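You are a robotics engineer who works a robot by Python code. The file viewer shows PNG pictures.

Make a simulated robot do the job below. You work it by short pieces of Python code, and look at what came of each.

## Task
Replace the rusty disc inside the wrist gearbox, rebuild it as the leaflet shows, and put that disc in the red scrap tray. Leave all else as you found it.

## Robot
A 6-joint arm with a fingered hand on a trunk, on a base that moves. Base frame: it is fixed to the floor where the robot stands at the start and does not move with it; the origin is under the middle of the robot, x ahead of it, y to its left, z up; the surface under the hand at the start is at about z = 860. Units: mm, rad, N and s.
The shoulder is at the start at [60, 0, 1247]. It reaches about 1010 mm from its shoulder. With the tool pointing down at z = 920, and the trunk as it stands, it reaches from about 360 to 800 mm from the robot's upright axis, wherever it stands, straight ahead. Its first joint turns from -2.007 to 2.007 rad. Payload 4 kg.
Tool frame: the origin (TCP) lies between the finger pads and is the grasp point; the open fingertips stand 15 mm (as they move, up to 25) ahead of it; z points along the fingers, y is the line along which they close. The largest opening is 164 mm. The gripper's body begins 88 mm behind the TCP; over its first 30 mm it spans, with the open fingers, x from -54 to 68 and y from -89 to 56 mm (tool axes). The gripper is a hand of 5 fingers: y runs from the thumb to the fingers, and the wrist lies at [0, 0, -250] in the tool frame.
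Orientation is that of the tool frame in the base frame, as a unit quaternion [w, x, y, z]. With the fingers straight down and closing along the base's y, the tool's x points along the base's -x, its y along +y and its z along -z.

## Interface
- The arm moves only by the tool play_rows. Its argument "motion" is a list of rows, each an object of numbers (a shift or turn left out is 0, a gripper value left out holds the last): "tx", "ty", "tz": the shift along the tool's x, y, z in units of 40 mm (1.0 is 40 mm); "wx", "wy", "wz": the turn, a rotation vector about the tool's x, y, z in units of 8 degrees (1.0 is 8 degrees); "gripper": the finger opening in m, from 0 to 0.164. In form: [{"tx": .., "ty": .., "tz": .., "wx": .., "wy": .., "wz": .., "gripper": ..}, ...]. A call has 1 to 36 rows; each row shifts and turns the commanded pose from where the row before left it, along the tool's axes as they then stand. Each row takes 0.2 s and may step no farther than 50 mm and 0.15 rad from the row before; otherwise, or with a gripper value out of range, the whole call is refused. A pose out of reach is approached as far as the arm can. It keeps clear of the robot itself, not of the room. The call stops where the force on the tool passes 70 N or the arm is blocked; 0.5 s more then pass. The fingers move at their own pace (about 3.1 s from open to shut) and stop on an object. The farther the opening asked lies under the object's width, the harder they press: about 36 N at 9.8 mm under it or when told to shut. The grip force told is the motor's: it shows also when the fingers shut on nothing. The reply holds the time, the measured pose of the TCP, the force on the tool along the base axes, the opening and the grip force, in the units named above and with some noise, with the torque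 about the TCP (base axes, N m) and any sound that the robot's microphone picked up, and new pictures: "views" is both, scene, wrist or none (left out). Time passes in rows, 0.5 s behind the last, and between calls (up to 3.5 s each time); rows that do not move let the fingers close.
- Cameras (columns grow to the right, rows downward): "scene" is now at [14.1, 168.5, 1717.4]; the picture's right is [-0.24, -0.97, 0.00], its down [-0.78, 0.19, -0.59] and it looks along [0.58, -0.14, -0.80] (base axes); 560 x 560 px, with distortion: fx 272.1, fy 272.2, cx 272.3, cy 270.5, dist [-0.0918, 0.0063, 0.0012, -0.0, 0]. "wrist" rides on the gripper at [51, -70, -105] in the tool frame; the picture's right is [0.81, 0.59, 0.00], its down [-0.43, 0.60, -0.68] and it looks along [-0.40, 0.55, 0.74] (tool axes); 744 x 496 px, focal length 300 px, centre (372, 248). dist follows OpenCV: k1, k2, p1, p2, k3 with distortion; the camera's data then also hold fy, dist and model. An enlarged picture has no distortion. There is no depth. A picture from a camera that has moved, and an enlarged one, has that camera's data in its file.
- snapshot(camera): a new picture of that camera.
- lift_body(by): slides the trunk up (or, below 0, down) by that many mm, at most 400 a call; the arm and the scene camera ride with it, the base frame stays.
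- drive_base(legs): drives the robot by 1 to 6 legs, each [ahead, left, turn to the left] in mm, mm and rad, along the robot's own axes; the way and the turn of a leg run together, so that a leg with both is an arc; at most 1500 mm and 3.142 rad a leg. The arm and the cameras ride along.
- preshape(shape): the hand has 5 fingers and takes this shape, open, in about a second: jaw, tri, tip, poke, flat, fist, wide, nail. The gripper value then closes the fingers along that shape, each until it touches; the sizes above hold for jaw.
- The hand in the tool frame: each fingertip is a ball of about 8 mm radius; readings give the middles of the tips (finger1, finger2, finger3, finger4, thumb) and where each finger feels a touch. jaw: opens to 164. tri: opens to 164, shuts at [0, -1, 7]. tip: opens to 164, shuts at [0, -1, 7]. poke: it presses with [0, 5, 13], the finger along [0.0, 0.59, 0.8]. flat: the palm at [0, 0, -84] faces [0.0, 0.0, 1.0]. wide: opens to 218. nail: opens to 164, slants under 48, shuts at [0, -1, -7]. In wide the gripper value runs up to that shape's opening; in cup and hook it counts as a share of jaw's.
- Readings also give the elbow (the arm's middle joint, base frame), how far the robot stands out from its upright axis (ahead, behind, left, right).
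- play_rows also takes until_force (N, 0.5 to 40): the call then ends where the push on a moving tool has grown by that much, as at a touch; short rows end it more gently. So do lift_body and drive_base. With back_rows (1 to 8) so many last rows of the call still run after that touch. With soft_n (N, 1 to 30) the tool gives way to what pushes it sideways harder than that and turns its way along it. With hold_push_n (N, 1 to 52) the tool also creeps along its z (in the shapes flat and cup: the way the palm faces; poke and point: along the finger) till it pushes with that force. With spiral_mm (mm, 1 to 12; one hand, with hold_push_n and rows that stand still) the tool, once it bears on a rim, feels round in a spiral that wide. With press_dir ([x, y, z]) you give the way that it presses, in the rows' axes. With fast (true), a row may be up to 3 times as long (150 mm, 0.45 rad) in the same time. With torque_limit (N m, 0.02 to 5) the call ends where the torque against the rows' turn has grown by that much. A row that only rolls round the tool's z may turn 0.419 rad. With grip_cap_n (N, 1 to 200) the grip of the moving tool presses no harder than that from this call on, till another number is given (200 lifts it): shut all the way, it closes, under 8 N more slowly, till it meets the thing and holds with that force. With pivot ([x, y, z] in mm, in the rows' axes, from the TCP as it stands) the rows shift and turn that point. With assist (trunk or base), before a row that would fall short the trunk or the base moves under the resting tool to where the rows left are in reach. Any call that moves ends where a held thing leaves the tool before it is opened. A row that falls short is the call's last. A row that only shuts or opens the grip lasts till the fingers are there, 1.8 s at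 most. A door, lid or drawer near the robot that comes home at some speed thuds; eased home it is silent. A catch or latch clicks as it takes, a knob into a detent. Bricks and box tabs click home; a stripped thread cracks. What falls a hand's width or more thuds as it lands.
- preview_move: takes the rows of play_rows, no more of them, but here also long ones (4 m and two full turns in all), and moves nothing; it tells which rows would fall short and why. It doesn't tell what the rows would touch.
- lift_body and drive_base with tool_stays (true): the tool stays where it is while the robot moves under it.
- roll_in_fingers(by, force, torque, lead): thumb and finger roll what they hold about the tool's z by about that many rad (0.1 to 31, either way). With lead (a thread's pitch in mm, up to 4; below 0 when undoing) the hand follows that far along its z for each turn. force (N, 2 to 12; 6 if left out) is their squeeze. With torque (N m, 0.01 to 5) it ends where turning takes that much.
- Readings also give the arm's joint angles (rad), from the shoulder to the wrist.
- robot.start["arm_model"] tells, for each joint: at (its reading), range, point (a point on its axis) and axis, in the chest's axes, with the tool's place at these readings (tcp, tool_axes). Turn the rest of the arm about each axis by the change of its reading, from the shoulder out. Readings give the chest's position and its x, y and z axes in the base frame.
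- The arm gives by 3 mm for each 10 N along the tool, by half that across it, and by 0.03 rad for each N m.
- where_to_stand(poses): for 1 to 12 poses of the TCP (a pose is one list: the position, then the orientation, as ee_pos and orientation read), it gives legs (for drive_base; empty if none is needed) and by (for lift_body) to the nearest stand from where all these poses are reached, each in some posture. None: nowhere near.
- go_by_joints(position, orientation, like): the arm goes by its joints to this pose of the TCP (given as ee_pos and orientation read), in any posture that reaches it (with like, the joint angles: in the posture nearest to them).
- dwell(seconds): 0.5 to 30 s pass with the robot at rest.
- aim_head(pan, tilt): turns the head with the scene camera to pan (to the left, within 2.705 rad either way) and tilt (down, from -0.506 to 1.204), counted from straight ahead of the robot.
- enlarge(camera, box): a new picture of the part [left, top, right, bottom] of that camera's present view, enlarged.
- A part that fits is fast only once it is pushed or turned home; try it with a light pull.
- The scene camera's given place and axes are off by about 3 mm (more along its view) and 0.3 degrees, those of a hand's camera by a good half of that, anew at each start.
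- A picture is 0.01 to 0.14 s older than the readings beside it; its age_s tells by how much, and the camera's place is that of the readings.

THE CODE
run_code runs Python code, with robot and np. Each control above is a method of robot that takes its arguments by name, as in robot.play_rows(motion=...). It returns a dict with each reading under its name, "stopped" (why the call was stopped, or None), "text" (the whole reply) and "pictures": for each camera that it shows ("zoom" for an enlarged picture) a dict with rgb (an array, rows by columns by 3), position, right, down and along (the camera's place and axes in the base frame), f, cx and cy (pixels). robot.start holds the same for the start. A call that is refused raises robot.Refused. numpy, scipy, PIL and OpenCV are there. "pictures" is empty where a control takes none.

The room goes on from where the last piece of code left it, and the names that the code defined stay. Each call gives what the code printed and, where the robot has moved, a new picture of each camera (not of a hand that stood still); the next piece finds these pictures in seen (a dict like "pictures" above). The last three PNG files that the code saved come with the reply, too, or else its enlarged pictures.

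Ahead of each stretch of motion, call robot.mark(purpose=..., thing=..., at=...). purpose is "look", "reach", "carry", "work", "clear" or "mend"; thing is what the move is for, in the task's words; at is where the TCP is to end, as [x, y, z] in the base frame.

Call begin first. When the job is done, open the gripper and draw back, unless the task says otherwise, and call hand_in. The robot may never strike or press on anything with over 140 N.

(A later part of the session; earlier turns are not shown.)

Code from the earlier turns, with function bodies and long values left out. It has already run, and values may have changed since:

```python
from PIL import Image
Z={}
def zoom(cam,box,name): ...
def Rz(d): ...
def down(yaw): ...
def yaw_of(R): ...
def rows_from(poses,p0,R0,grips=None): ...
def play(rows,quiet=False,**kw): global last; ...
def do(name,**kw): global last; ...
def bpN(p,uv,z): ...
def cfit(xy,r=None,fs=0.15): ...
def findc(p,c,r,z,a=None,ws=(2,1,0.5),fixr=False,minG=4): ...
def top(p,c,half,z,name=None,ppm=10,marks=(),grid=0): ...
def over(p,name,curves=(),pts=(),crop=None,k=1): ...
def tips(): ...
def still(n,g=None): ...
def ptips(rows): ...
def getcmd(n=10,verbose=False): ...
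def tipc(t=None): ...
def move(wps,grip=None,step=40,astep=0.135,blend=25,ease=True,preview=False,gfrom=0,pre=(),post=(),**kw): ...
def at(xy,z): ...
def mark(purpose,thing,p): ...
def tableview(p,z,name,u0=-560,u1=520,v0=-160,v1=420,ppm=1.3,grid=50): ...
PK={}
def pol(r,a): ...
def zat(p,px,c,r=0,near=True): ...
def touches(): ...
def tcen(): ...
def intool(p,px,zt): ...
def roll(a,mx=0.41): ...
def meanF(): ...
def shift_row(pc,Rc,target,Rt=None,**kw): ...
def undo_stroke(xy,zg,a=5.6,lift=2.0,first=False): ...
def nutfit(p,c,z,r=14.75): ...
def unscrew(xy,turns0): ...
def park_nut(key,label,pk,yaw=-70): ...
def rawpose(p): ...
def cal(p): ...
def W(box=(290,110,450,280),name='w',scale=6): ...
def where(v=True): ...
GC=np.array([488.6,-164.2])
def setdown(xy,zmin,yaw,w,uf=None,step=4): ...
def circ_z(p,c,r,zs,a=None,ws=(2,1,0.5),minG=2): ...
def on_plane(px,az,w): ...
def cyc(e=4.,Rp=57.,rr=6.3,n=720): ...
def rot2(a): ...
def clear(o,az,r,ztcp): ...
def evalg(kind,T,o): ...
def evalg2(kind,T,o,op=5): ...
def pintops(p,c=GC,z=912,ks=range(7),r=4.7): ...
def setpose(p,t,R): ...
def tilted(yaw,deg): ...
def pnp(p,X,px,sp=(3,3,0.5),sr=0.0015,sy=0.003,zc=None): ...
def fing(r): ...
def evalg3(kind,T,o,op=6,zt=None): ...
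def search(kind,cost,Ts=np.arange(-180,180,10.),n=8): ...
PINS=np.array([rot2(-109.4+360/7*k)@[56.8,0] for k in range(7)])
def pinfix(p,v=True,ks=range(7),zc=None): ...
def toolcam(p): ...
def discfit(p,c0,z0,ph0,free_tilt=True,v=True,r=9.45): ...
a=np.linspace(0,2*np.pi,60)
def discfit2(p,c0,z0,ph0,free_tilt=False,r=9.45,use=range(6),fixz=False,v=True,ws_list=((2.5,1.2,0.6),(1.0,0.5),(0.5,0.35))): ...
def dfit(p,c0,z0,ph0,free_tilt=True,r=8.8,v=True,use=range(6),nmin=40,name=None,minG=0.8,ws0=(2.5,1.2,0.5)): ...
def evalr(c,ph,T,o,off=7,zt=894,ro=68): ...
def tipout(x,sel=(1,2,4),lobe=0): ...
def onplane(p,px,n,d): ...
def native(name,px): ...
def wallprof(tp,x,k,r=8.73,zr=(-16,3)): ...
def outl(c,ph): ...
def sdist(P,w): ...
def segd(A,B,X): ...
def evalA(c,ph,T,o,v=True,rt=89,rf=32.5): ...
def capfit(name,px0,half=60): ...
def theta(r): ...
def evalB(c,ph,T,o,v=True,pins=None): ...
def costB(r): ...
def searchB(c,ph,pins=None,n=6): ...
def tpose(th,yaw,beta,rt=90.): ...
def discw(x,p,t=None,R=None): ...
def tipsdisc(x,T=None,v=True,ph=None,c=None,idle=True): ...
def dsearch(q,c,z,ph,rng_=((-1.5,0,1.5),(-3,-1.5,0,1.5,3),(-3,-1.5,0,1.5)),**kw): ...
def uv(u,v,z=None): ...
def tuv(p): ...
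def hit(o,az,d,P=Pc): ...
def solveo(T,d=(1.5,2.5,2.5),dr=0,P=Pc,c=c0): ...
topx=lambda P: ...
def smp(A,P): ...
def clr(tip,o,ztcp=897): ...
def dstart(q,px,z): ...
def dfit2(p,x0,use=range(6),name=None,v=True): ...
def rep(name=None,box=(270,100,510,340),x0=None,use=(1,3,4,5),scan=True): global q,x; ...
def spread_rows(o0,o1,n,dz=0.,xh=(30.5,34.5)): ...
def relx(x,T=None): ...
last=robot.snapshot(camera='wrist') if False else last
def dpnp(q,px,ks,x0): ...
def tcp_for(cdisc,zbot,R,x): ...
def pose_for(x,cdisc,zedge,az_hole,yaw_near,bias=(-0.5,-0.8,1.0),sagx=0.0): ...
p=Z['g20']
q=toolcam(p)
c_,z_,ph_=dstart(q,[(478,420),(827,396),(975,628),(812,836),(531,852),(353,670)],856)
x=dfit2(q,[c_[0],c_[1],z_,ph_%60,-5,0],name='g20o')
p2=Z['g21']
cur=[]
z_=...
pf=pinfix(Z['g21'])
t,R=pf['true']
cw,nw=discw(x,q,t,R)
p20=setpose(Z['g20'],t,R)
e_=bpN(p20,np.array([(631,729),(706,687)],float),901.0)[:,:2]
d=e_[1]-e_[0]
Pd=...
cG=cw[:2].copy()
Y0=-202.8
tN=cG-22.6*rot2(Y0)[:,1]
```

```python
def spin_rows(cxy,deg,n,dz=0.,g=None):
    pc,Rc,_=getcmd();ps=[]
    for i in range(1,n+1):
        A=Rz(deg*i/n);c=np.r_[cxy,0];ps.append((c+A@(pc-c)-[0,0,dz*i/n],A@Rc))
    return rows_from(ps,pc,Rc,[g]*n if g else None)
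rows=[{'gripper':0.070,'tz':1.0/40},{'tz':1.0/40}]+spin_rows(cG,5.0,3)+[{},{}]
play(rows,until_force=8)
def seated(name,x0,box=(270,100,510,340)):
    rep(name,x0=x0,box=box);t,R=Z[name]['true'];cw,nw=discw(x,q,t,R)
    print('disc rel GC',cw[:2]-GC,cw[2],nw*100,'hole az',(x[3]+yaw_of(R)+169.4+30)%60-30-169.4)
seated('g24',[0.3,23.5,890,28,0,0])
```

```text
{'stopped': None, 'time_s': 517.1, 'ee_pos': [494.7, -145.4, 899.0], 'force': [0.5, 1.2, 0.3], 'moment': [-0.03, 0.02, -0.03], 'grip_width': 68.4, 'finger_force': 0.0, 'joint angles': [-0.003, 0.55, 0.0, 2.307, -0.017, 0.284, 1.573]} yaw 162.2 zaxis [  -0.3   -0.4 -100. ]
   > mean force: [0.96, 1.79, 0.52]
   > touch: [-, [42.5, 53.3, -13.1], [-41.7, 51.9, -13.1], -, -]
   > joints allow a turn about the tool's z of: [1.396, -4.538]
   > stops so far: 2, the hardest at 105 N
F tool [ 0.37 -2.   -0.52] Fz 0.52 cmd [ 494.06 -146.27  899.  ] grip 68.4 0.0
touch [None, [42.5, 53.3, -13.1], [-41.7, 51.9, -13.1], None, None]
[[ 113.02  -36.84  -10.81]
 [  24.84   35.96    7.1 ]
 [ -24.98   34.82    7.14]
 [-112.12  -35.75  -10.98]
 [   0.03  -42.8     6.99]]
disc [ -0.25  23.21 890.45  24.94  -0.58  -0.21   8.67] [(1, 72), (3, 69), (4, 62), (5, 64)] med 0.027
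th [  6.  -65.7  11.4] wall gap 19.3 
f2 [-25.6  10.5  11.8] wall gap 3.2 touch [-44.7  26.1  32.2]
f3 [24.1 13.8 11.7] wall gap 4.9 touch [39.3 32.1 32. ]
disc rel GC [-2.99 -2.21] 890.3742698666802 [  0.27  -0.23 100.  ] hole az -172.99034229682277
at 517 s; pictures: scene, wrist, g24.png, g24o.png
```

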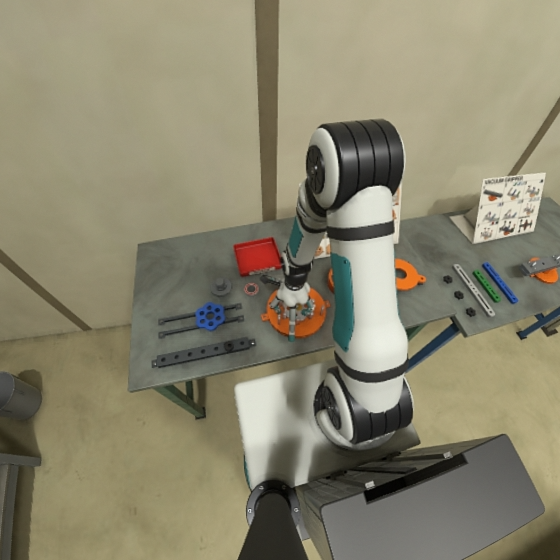

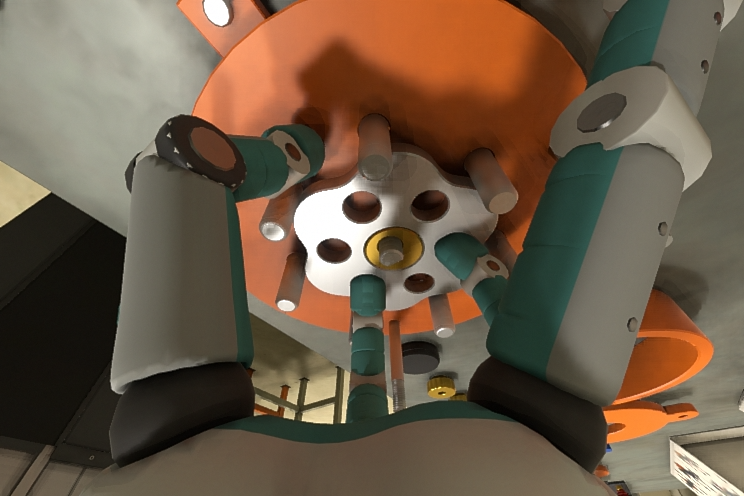

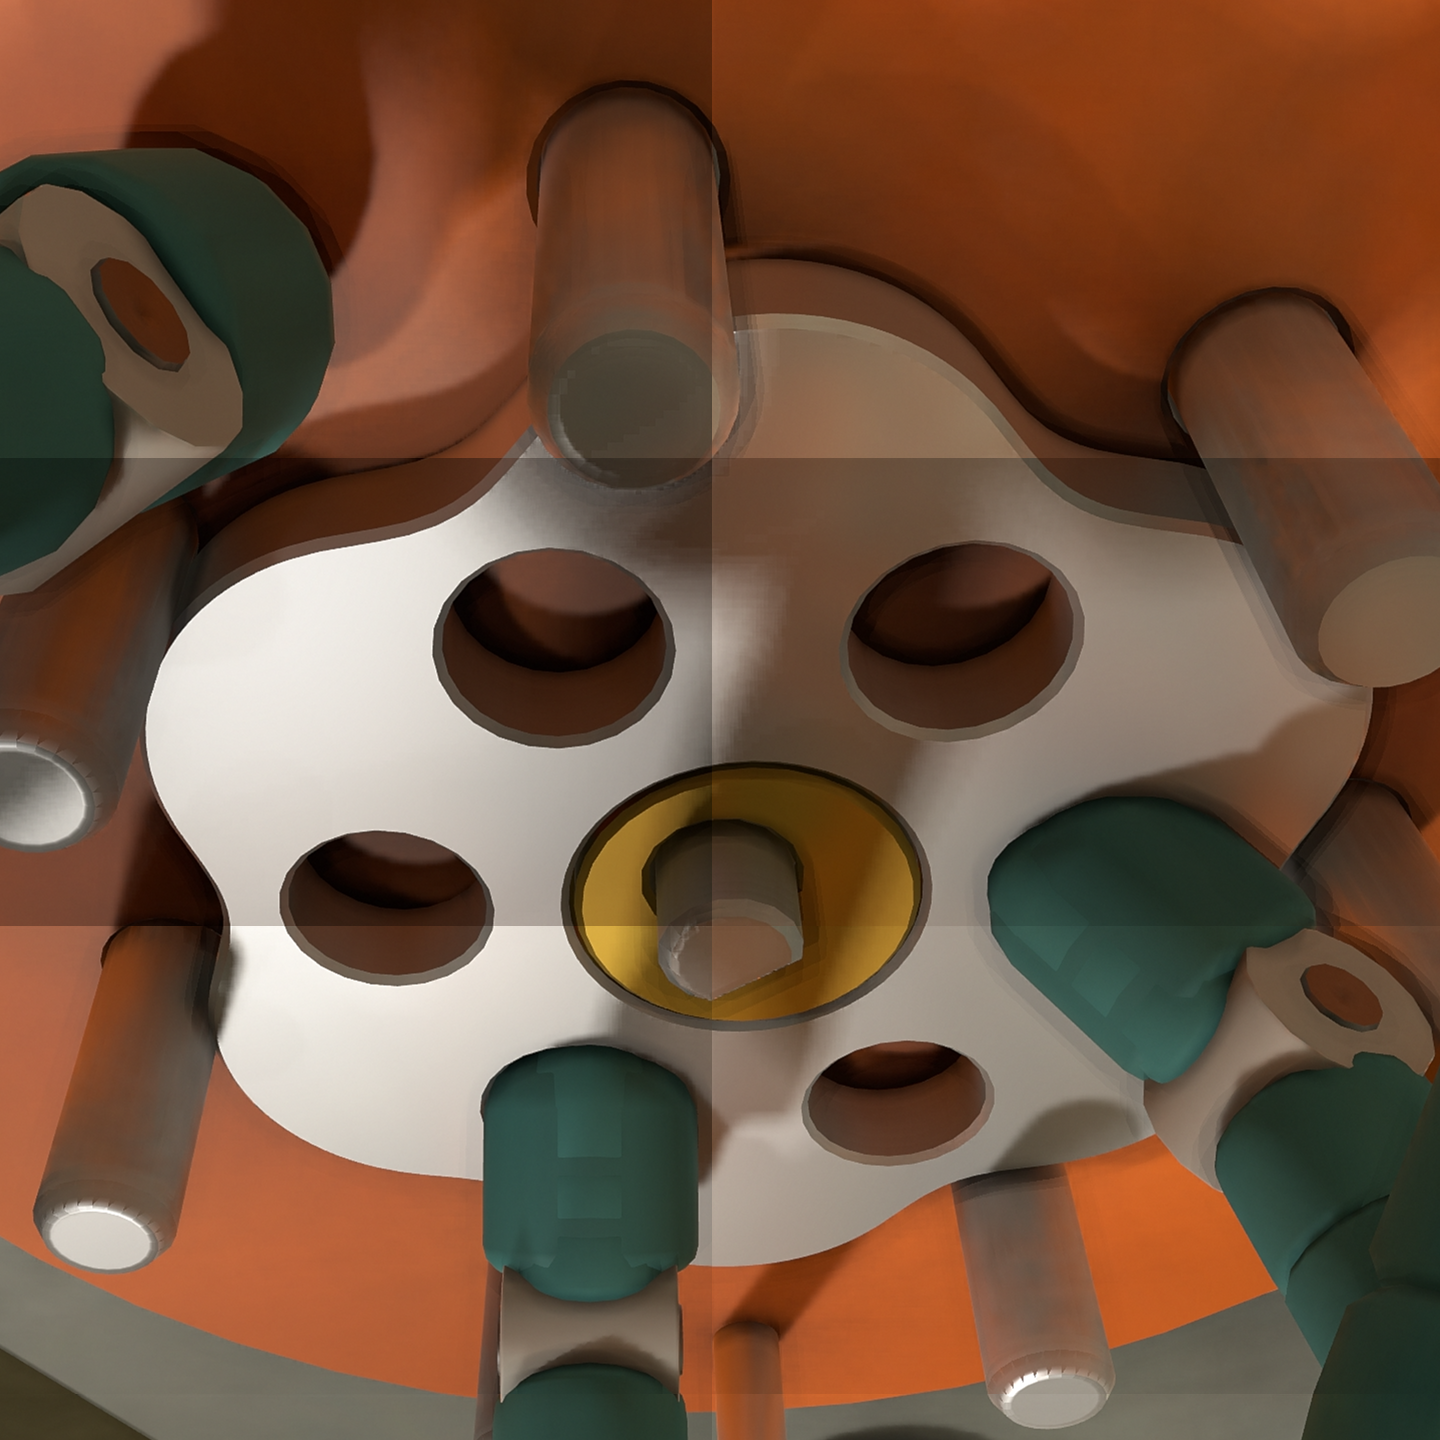

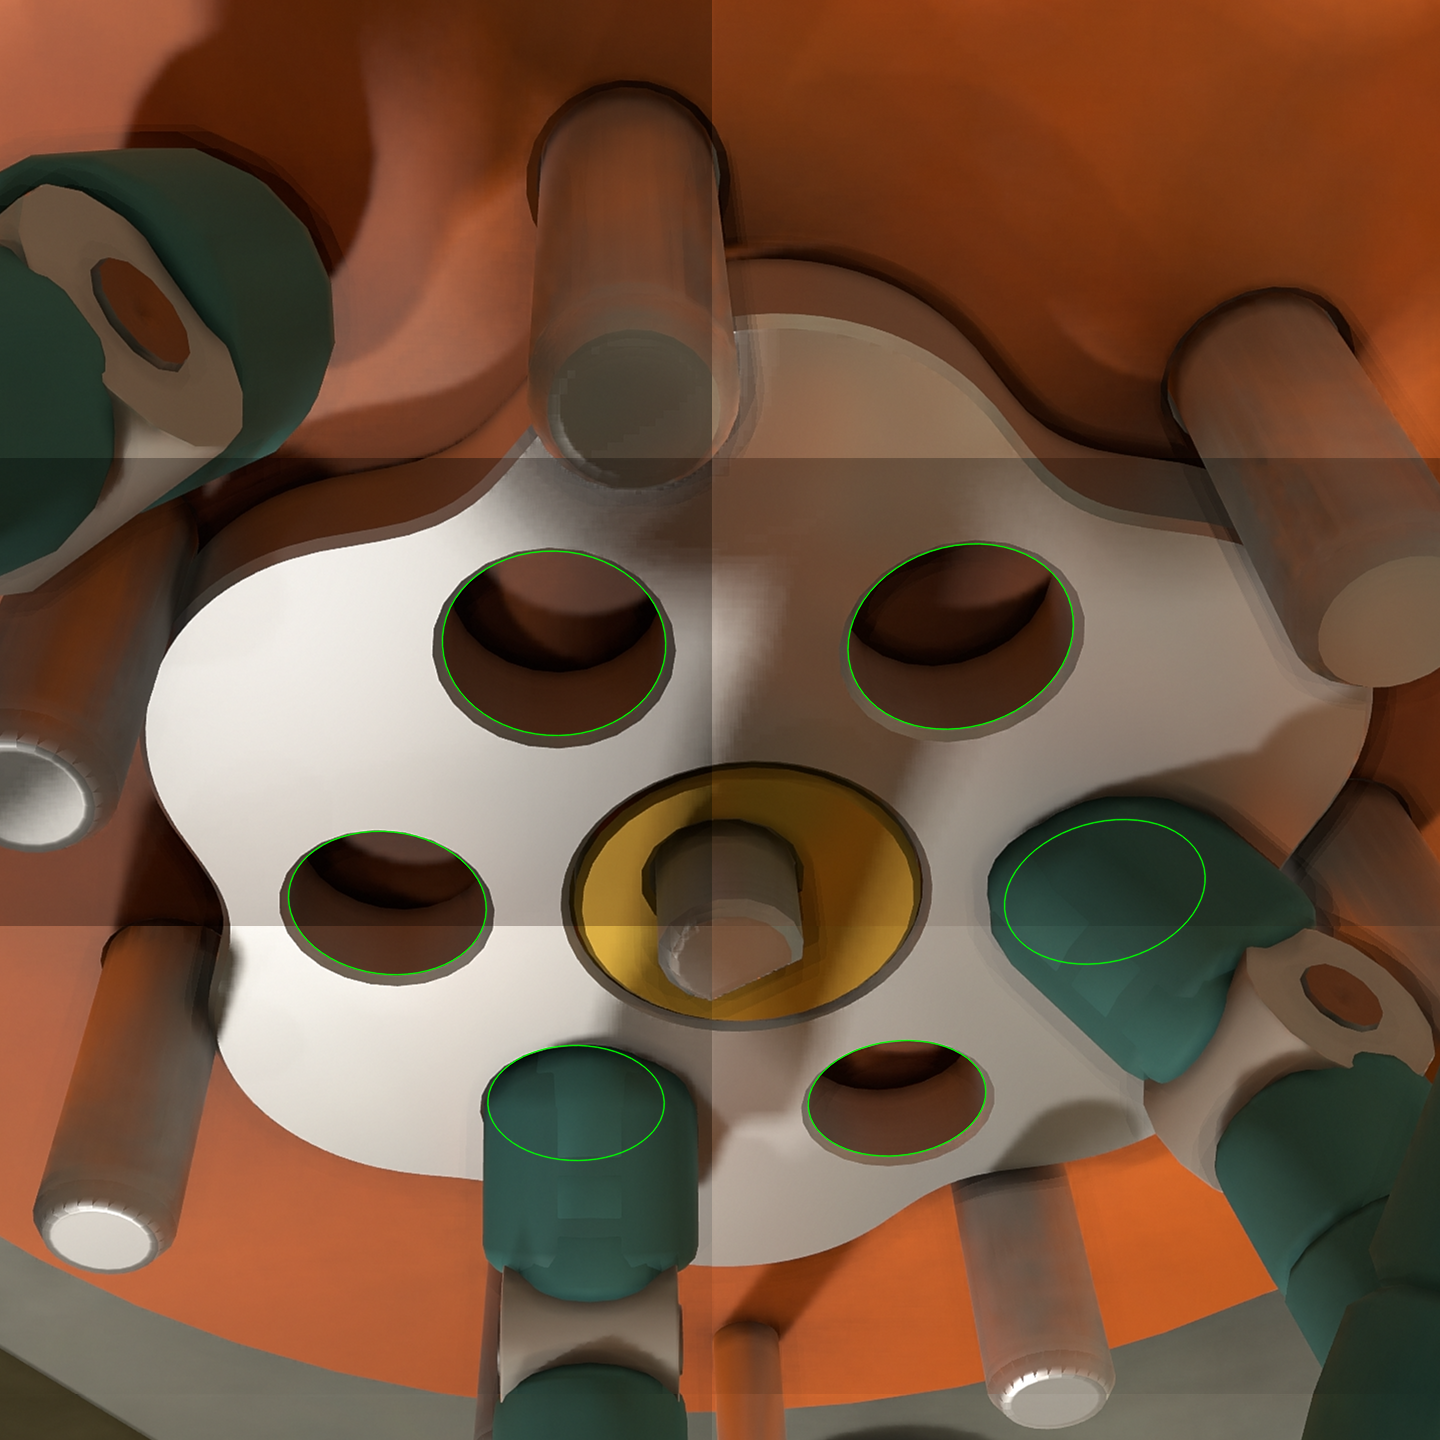

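```python
pc,Rc,T=getcmd();f3w=(pc+Rc@T[2])[:2]
play(spin_rows(f3w,5.0,3,dz=1.0)+[{},{}],until_force=8)
seated('g25',[-3,25,891.3,21.5,0,0])
```

```text
{'stopped': None, 'time_s': 518.6, 'ee_pos': [491.8, -144.0, 899.3], 'force': [-0.3, -1.6, 1.1], 'moment': [-0.07, 0.01, -0.05], 'grip_width': 71.2, 'finger_force': 0.1, 'joint angles': [-0.007, 0.546, 0.0, 2.314, -0.019, 0.279, 1.489]} yaw 167.1 zaxis [  -0.3   -0.6 -100. ]
   > mean force: [-0.93, -1.63, 2.9]
   > touch: [-, [29.3, 32.9, 14.5], [-23.9, 41.8, 8.3], -, -]
   > joints allow a turn about the tool's z of: [1.571, -4.363]
   > stops so far: 2, the hardest at 105 N
F tool [-0.55  1.79 -2.9 ] Fz 2.9 cmd [ 491.76 -143.33  897.85] grip 71.2 0.1
touch [None, [29.3, 32.9, 14.5], [-23.9, 41.8, 8.3], None, None]
[[ 112.87  -36.97  -11.19]
 [  26.02   36.96    6.93]
 [ -26.19   36.04    5.94]
 [-112.22  -35.87  -10.92]
 [   0.06  -43.08    6.93]]
disc [ -0.73  23.83 890.15  22.45  -0.7   -0.26   8.67] [(1, 72), (3, 72), (4, 63), (5, 68)] med 0.019
th [  9.5 -66.3  11.7] wall gap 19.9 
f2 [-26.8   9.7  12.4] wall gap 2.6 touch [-29.5   5.3   4.8]
f3 [25.1 15.6 13.2] wall gap 6.5 touch [22.1 21.  10.9]
disc rel GC [-1.86 -3.41] 889.4272102543588 [  0.24  -0.2  100.  ] hole az -170.38063385223498
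at 519 s; pictures: scene, wrist, g25.png, g25o.png
```

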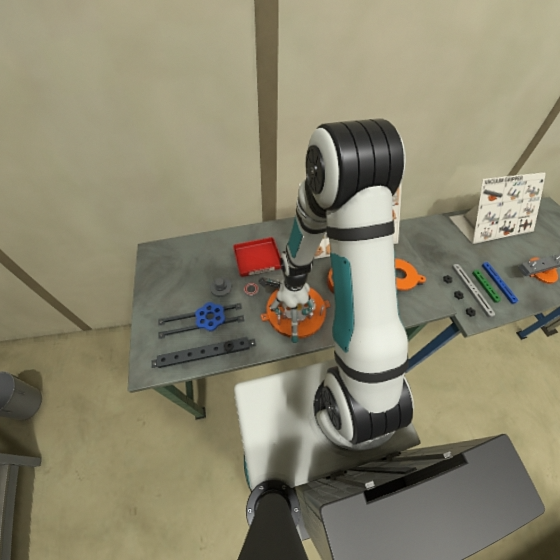

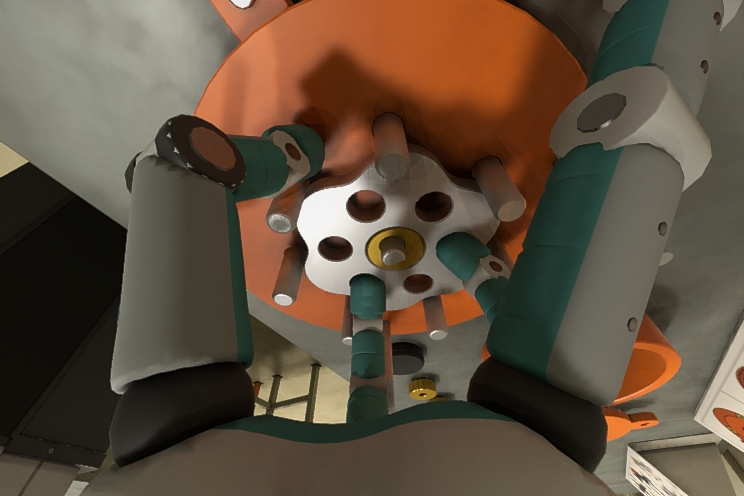

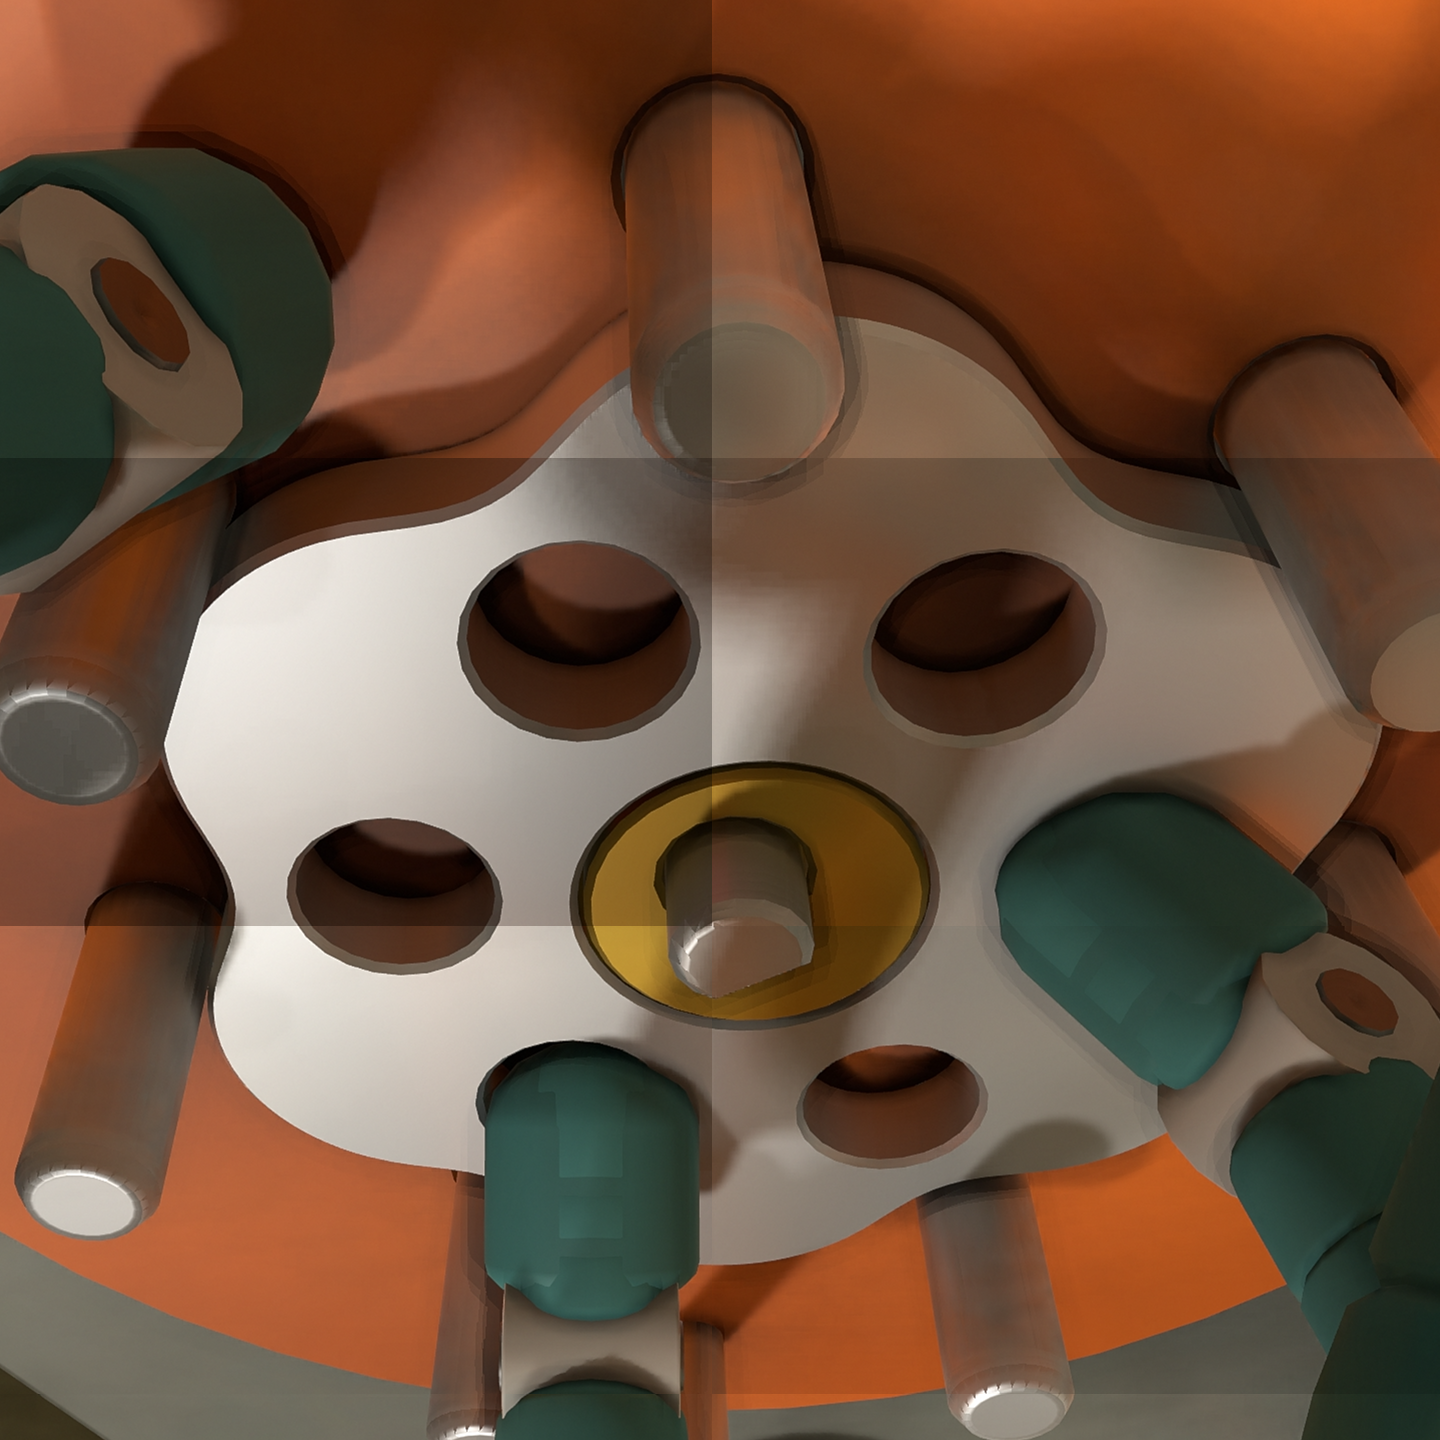

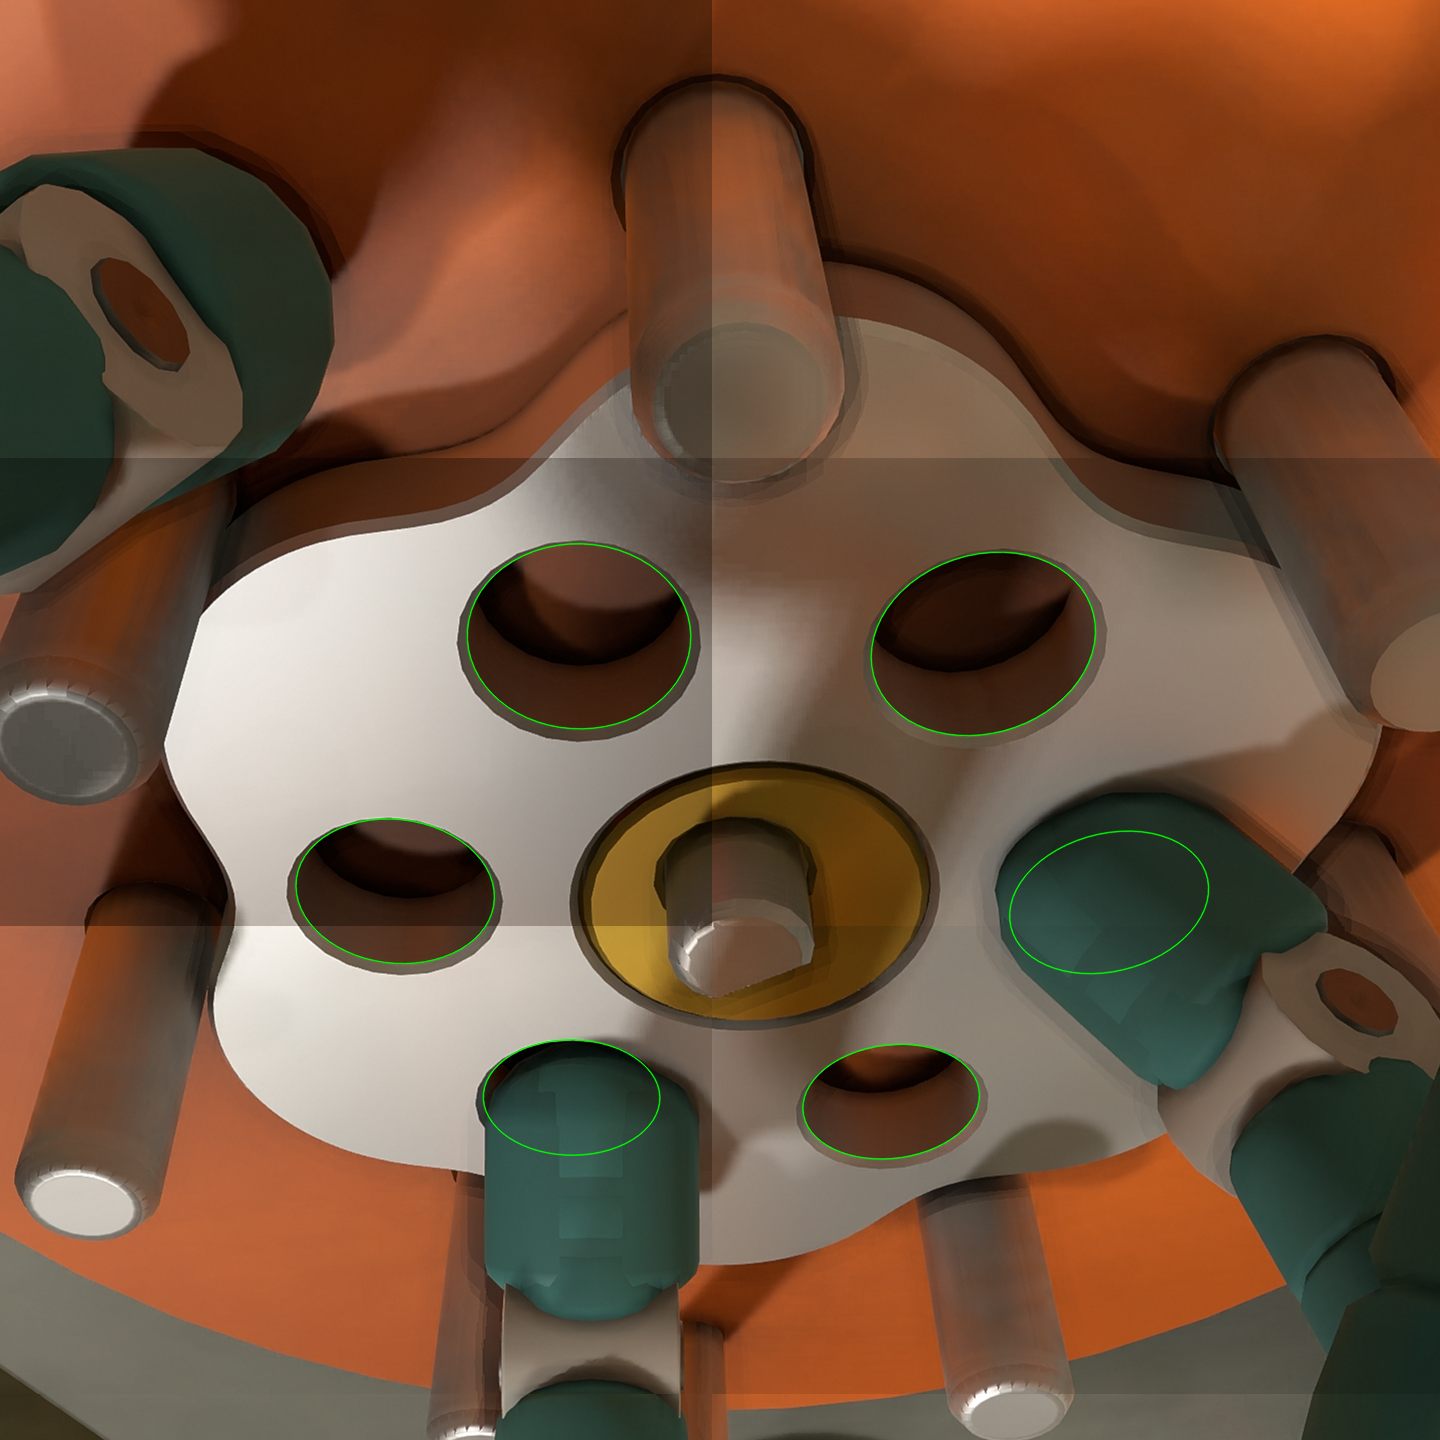

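```python
pc,Rc,T=getcmd();y0=yaw_of(Rc)-360
pk,yk=PK['cam']
mark('clear','spare disc',at(pc[:2],968))
rows=spin_rows(cG,-2.0,1,dz=-3.0)
play(rows+[{'tz':-8/40},{'tz':-20/40},{'tz':-25/40},{'tz':-14/40}],quiet=True)
print(last['stopped'],last['force'],last['ee_pos'])
p=W((230,60,520,300),'g26',4)
mark('reach','black cam',pk)
do('preshape',shape='nail')
pc,Rc,T=getcmd();y0=yaw_of(Rc)-360
wps=[(at(pc[:2]+[0,120],968),down(y0+75)),(at(pk[:2],930),down(yk-10)),(at(pk[:2],pk[2]+18),down(yk))]
move(wps,grip=42,post=[{}])
t,R,pc,Rc=where()
p=W((310,130,430,300),'k9',6)
for k in ('k4','k7'): Image.fromarray(Z[k]['rgb']).save(k+'_.png');print(k,Z[k]['true'][0],yaw_of(Z[k]['true'][1]))
```

```text
None [-1.1, 0.5, -0.6] [492.8, -143.6, 966.2]
{'stopped': None, 'time_s': 521.6, 'ee_pos': [492.8, -143.7, 966.3], 'force': [0.3, 0.2, 0.7], 'moment': [-0.02, -0.02, -0.01], 'grip_width': 156.1, 'finger_force': 0.0, 'joint angles': [-0.003, 0.347, 0.0, 2.346, 0.007, 0.449, 1.494]} yaw 165.2 zaxis [  -0.2    0.2 -100. ]
   > stops so far: 2, the hardest at 105 N
{'stopped': None, 'time_s': 526.3, 'ee_pos': [494.1, 96.3, 897.8], 'force': [0.7, 0.1, -0.7], 'moment': [0.0, 0.01, 0.01], 'grip_width': 41.3, 'finger_force': 0.2, 'joint angles': [-0.668, 0.555, 0.0, 2.304, -0.007, 0.283, -0.403]} yaw -47.3 zaxis [  -0.1   -0.2 -100. ]
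   > joints allow a turn about the tool's z of: [3.316, -2.618]
   > stops so far: 2, the hardest at 105 N
true [493.36  96.54 897.1 ] yaw -47.25 tilt [-0.13 -0.43] | cmd [493.34  95.06 897.22] yaw -47.41 | true-cmd [ 0.02  1.48 -0.12]
k4 [ 488.87 -158.85  916.24] -47.39953256749329
k7 [493.41  95.41 878.59] -47.37809717193664
at 526 s; pictures: scene, wrist, k9.png, k4_.png, k7_.png
```

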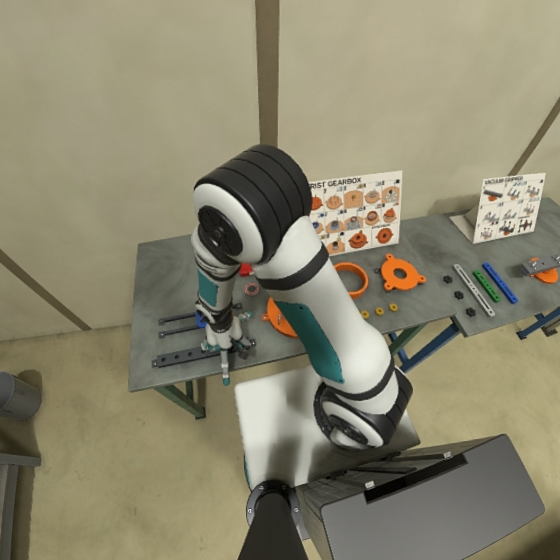

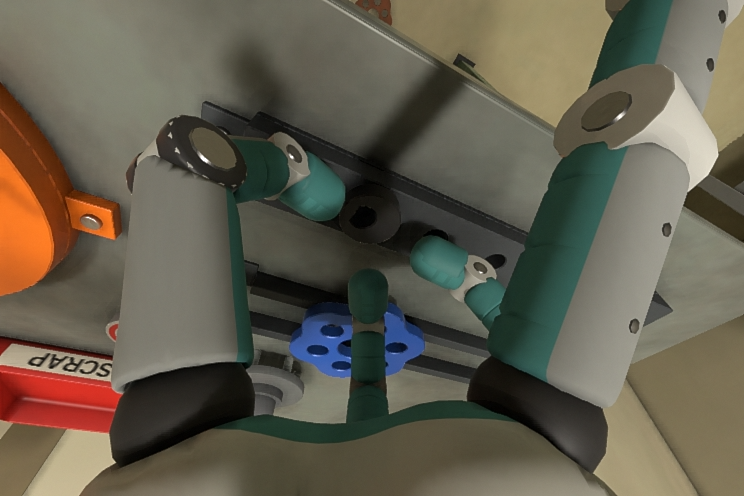

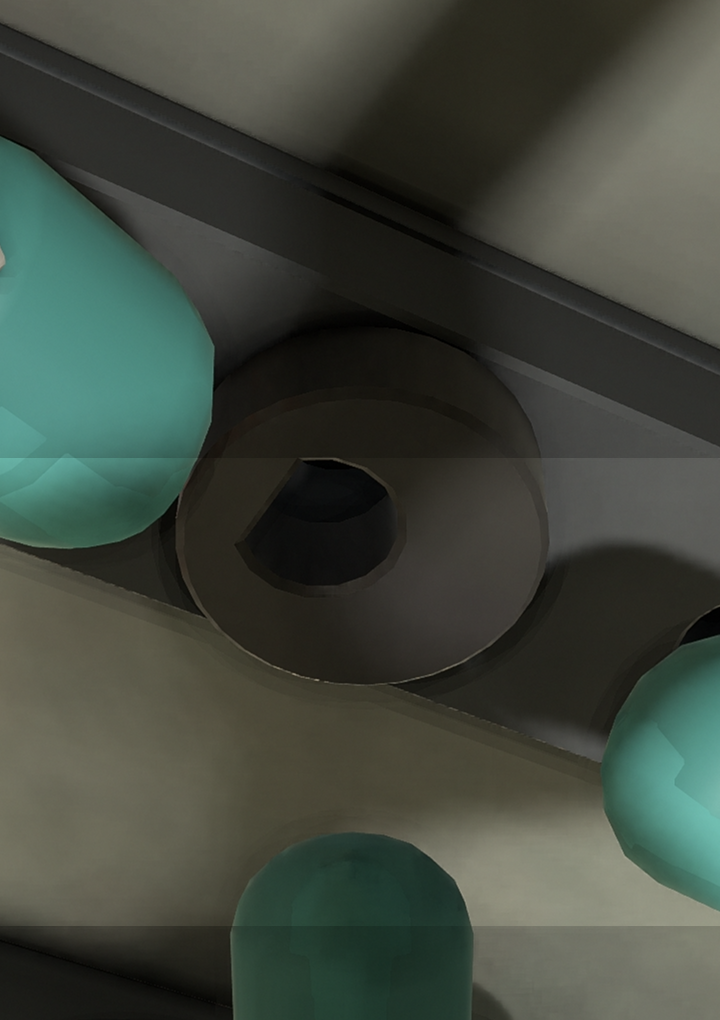

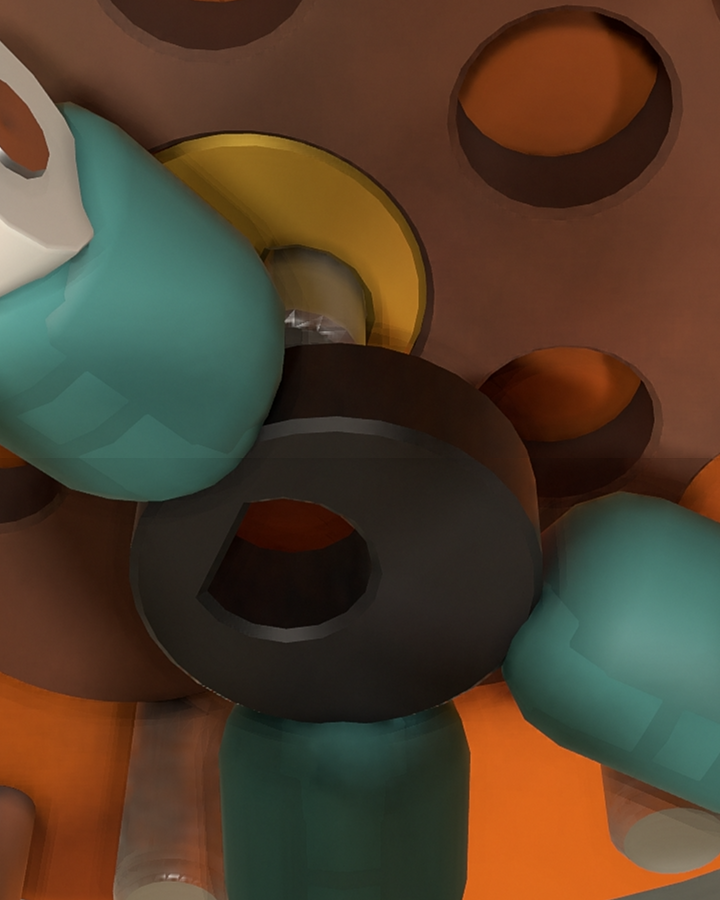

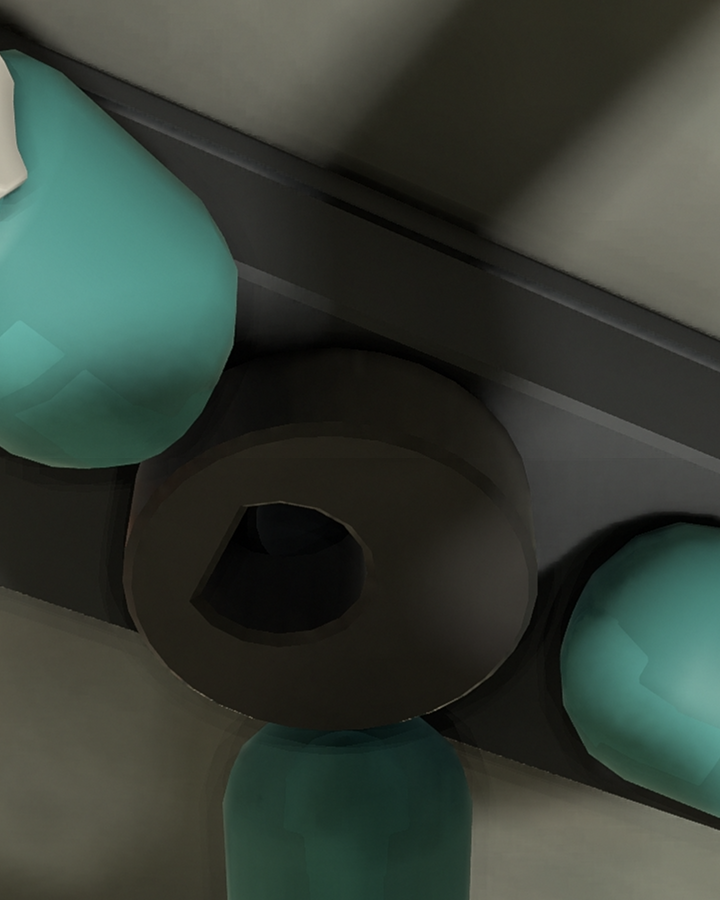

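```python
def bright(p,gain=3.0):
    q=dict(p);q['rgb']=np.clip(255*(p['rgb']/255.)**0.5*1.2,0,255).astype(np.uint8);q.pop('g',None);return q
def camfit(name,flat,z0,c,hole,save=True):
    q=bright(toolcam(Z[name]))
    # outer edge of the flat top (r about 14.2) and the far silhouette
    best=None
    for z in np.arange(z0-3,z0+3.1,1.5):
        pass
    cc=bpN(q,np.array(c,float),z0)
    xo,uvo,qo=findc(q,cc,14.6,z0,a=np.arange(0,360,4.),ws=(1.5,0.8,0.5),minG=0.6)
    hh=bpN(q,np.array(hole,float),z0);e=bpN(q,np.array(flat,float),z0)[:,:2];d=e[1]-e[0]
    n=np.array([d[1],-d[0]]);n/=np.linalg.norm(n)
    if n@(e.mean(0)-hh[:2])<0: n=-n
    print(name,'outer',xo,qo,'hole',hh[:2],'flat az tool %.1f'%np.degrees(np.arctan2(n[1],n[0])),'base %.1f'%(np.degrees(np.arctan2(n[1],n[0]))+yaw_of(Z[name]['true'][1])))
    if save: over(q,name+'o',curves=[np.c_[xo[:2]+xo[2]*np.c_[np.cos(a),np.sin(a)],0*a+z0]],pts=[np.array(flat,float)])
    return xo,hh[:2],n
r9=camfit('k9',[(297,458),(236,544)],890.5,(363,541),(318,527))
r7=camfit('k7',[(243,505),(191,601)],909,(330,583),(280,573))
r4=camfit('k4',[(245,502),(198,598)],909,(336,574),(288,569))
pf=pinfix(Z['g26']);q=toolcam(Z['g26']);t,R=pf['true']
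c_=down(0)@R.T@(np.r_[GC+[-1.4,-3.8],890]-t)+[0,0,900]
x=dfit2(q,[c_[0],c_[1],c_[2],(-170.4-yaw_of(R))%60,0,0]);cw,nw=discw(x,q,t,R);print(cw[:2]-GC,cw[2],nw*100,(x[3]+yaw_of(R)+169.4+30)%60-30-169.4)
```

```text
k9 outer [-1.49  0.31 15.04] (88, 89, 0.105) hole [ 0.29 -3.26] flat az tool -67.7 base -115.0
k7 outer [ 0.78 -0.39 15.22] (84, 90, 0.102) hole [ 2.9  -3.69] flat az tool -61.0 base -108.3
k4 outer [ 0.14 -0.62 15.1 ] (76, 83, 0.088) hole [ 2.18 -3.66] flat az tool -59.0 base -106.4
pinfix n=5 rms 0.22 [ 493.15 -143.23  968.11] rel [ 4.55 20.97] yaw 165.38 tilt [0.13 0.16] moved [-0.29 -0.57 -0.25]
disc [ -1.22  24.83 823.95  24.27  -0.9   -1.86   8.67] [(0, 39), (1, 37), (2, 37), (3, 39), (4, 35), (5, 35)] med 0.098
[-0.44 -3.25] 892.0131892046518 [ 1.44 -1.5  99.98] -170.34696814480813
at 526 s; pictures: k9o.png, k7o.png, k4o.png
```

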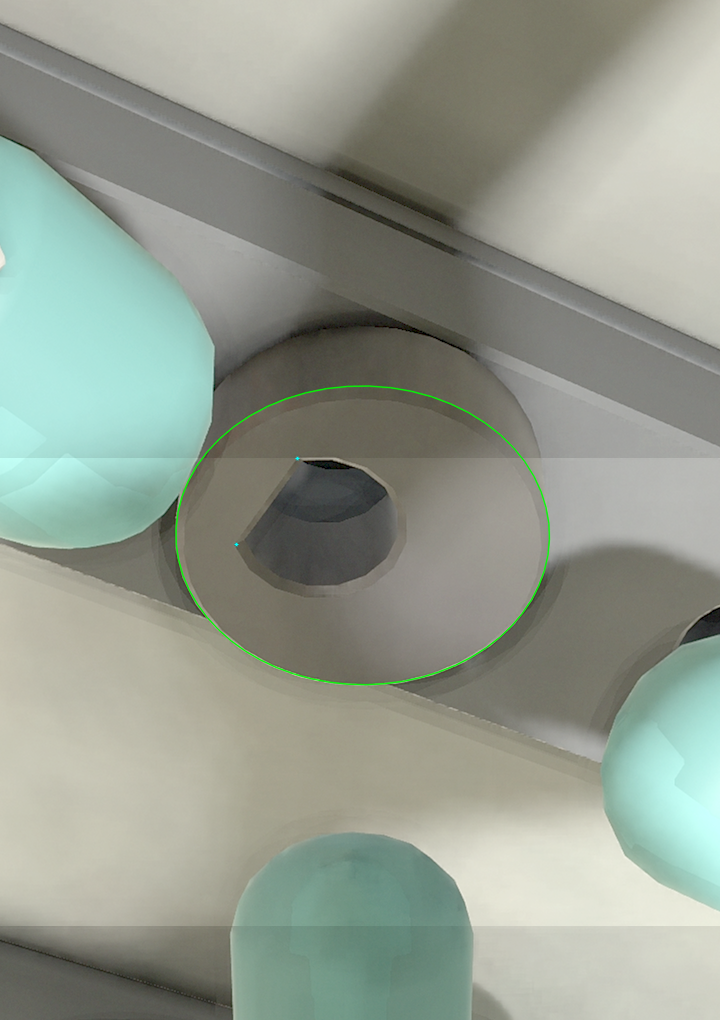

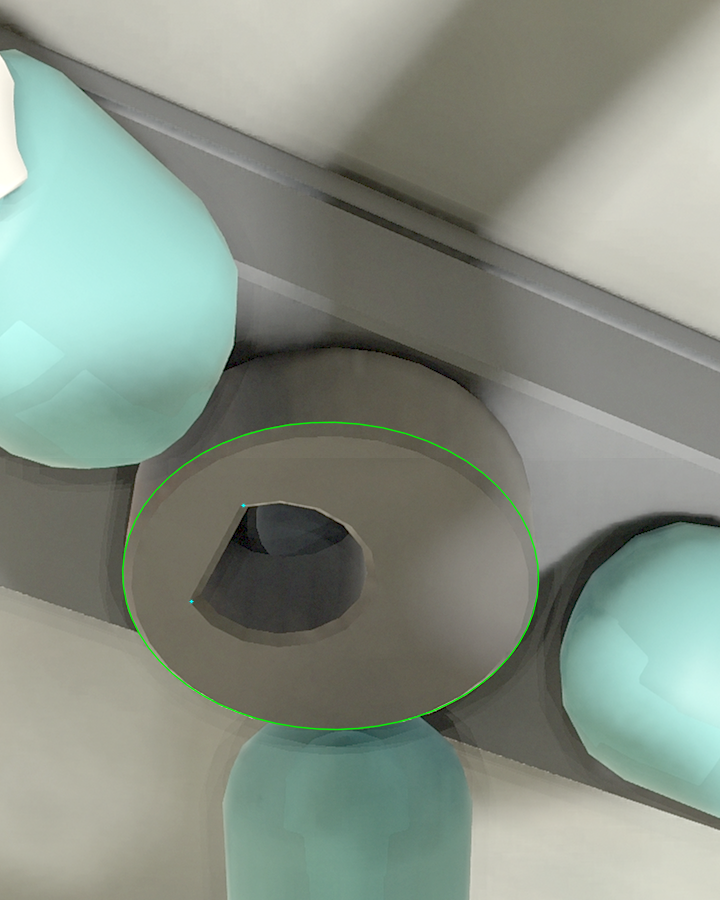

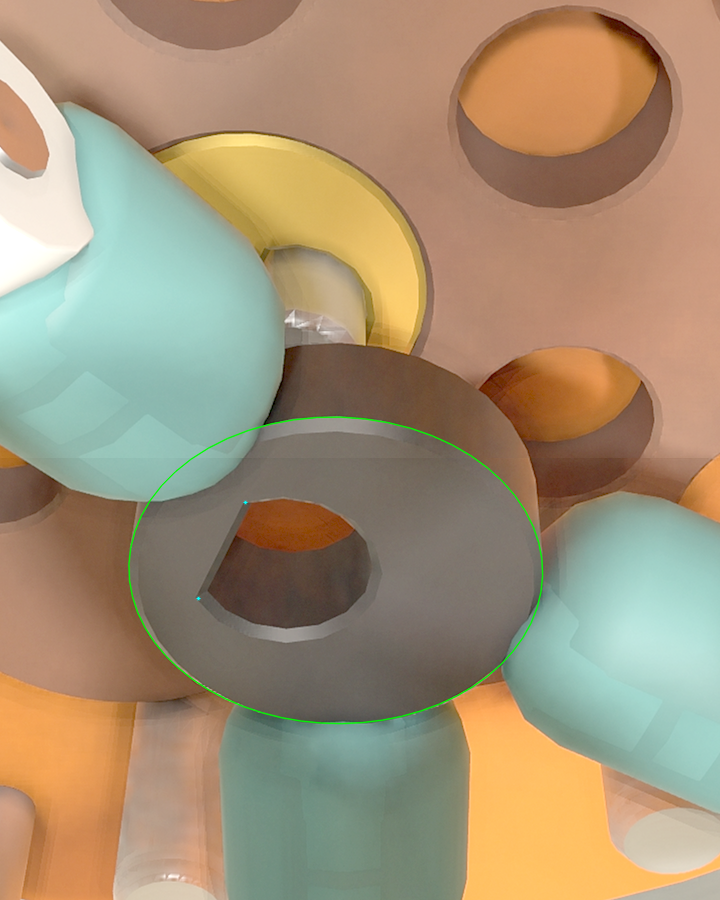

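```python
print(getcmd())
```

```text
(array([493.43,  94.83, 897.17]), array([[-0.68,  0.74,  0.  ],
       [ 0.74,  0.68,  0.  ],
       [-0.  ,  0.  , -1.  ]]), array([[ 113.12,  -35.92,  -11.22],
       [  17.04,   23.03,   -7.22],
       [ -15.86,   22.97,   -8.12],
       [-110.61,  -35.91,   -9.03],
       [  -0.01,  -28.95,   -8.1 ]]))
at 526 s; pictures: scene, wrist
```

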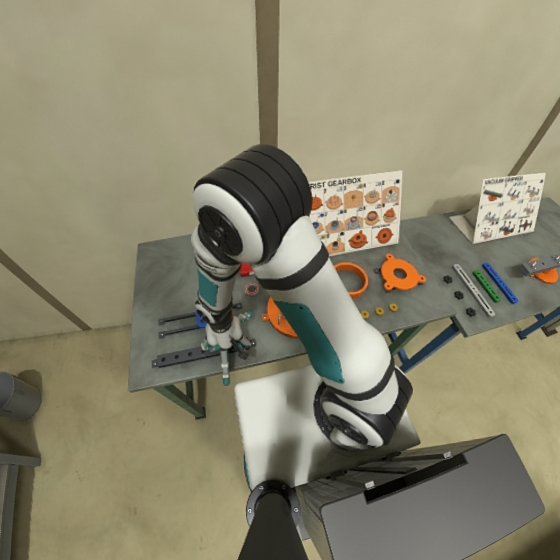

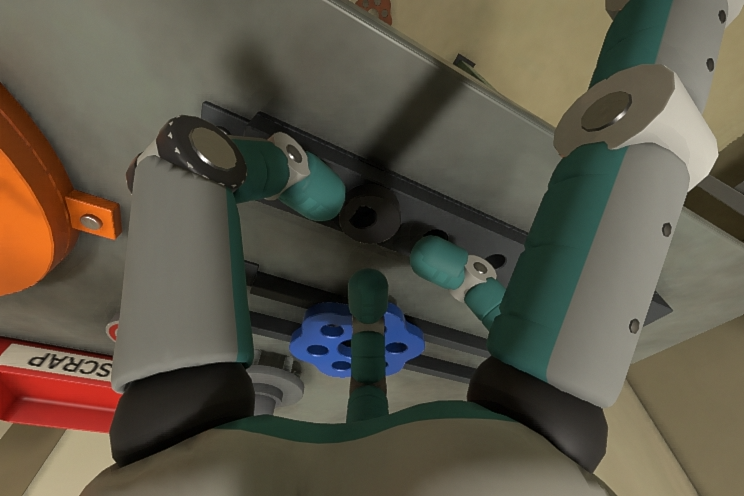

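View /tmp/k9.png

```text
The path /tmp/k9.png does not exist. Please provide a valid path.
```

```python
import os
print(os.getcwd())
def sv(name,out=None,b=True):
    q=bright(Z[name]) if b else Z[name]
    Image.fromarray(q['rgb']).save((out or name+'_v')+'.png')
sv('k9');sv('k4');sv('k1')
for n in ['k1','k2','k3','k4','k5','k6','k7','k8','k9']: print(n,Z[n]['true'][0],yaw_of(Z[n]['true'][1]),Z[n]['rgb'].shape)
```

```text
/workdir/runs/start0
k1 [ 489.75 -160.81  935.13] -47.48975485723576 (880, 960, 3)
k2 [ 489.42 -158.37  892.23] -47.40550424926914 (880, 960, 3)
k3 [ 490.18 -159.3   890.85] -47.41457127333126 (780, 720, 3)
k4 [ 488.87 -158.85  916.24] -47.39953256749329 (900, 720, 3)
k5 [494.78  95.61 895.47] -47.338853454101596 (880, 960, 3)
k6 [493.7   95.54 878.88] -47.36745041548968 (900, 720, 3)
k7 [493.41  95.41 878.59] -47.37809717193664 (900, 720, 3)
k8 [493.49  95.65 954.25] -47.40882163262841 (880, 960, 3)
k9 [493.36  96.54 897.1 ] -47.24563976824974 (1020, 720, 3)
at 526 s; pictures: k9_v.png, k4_v.png, k1_v.png
```

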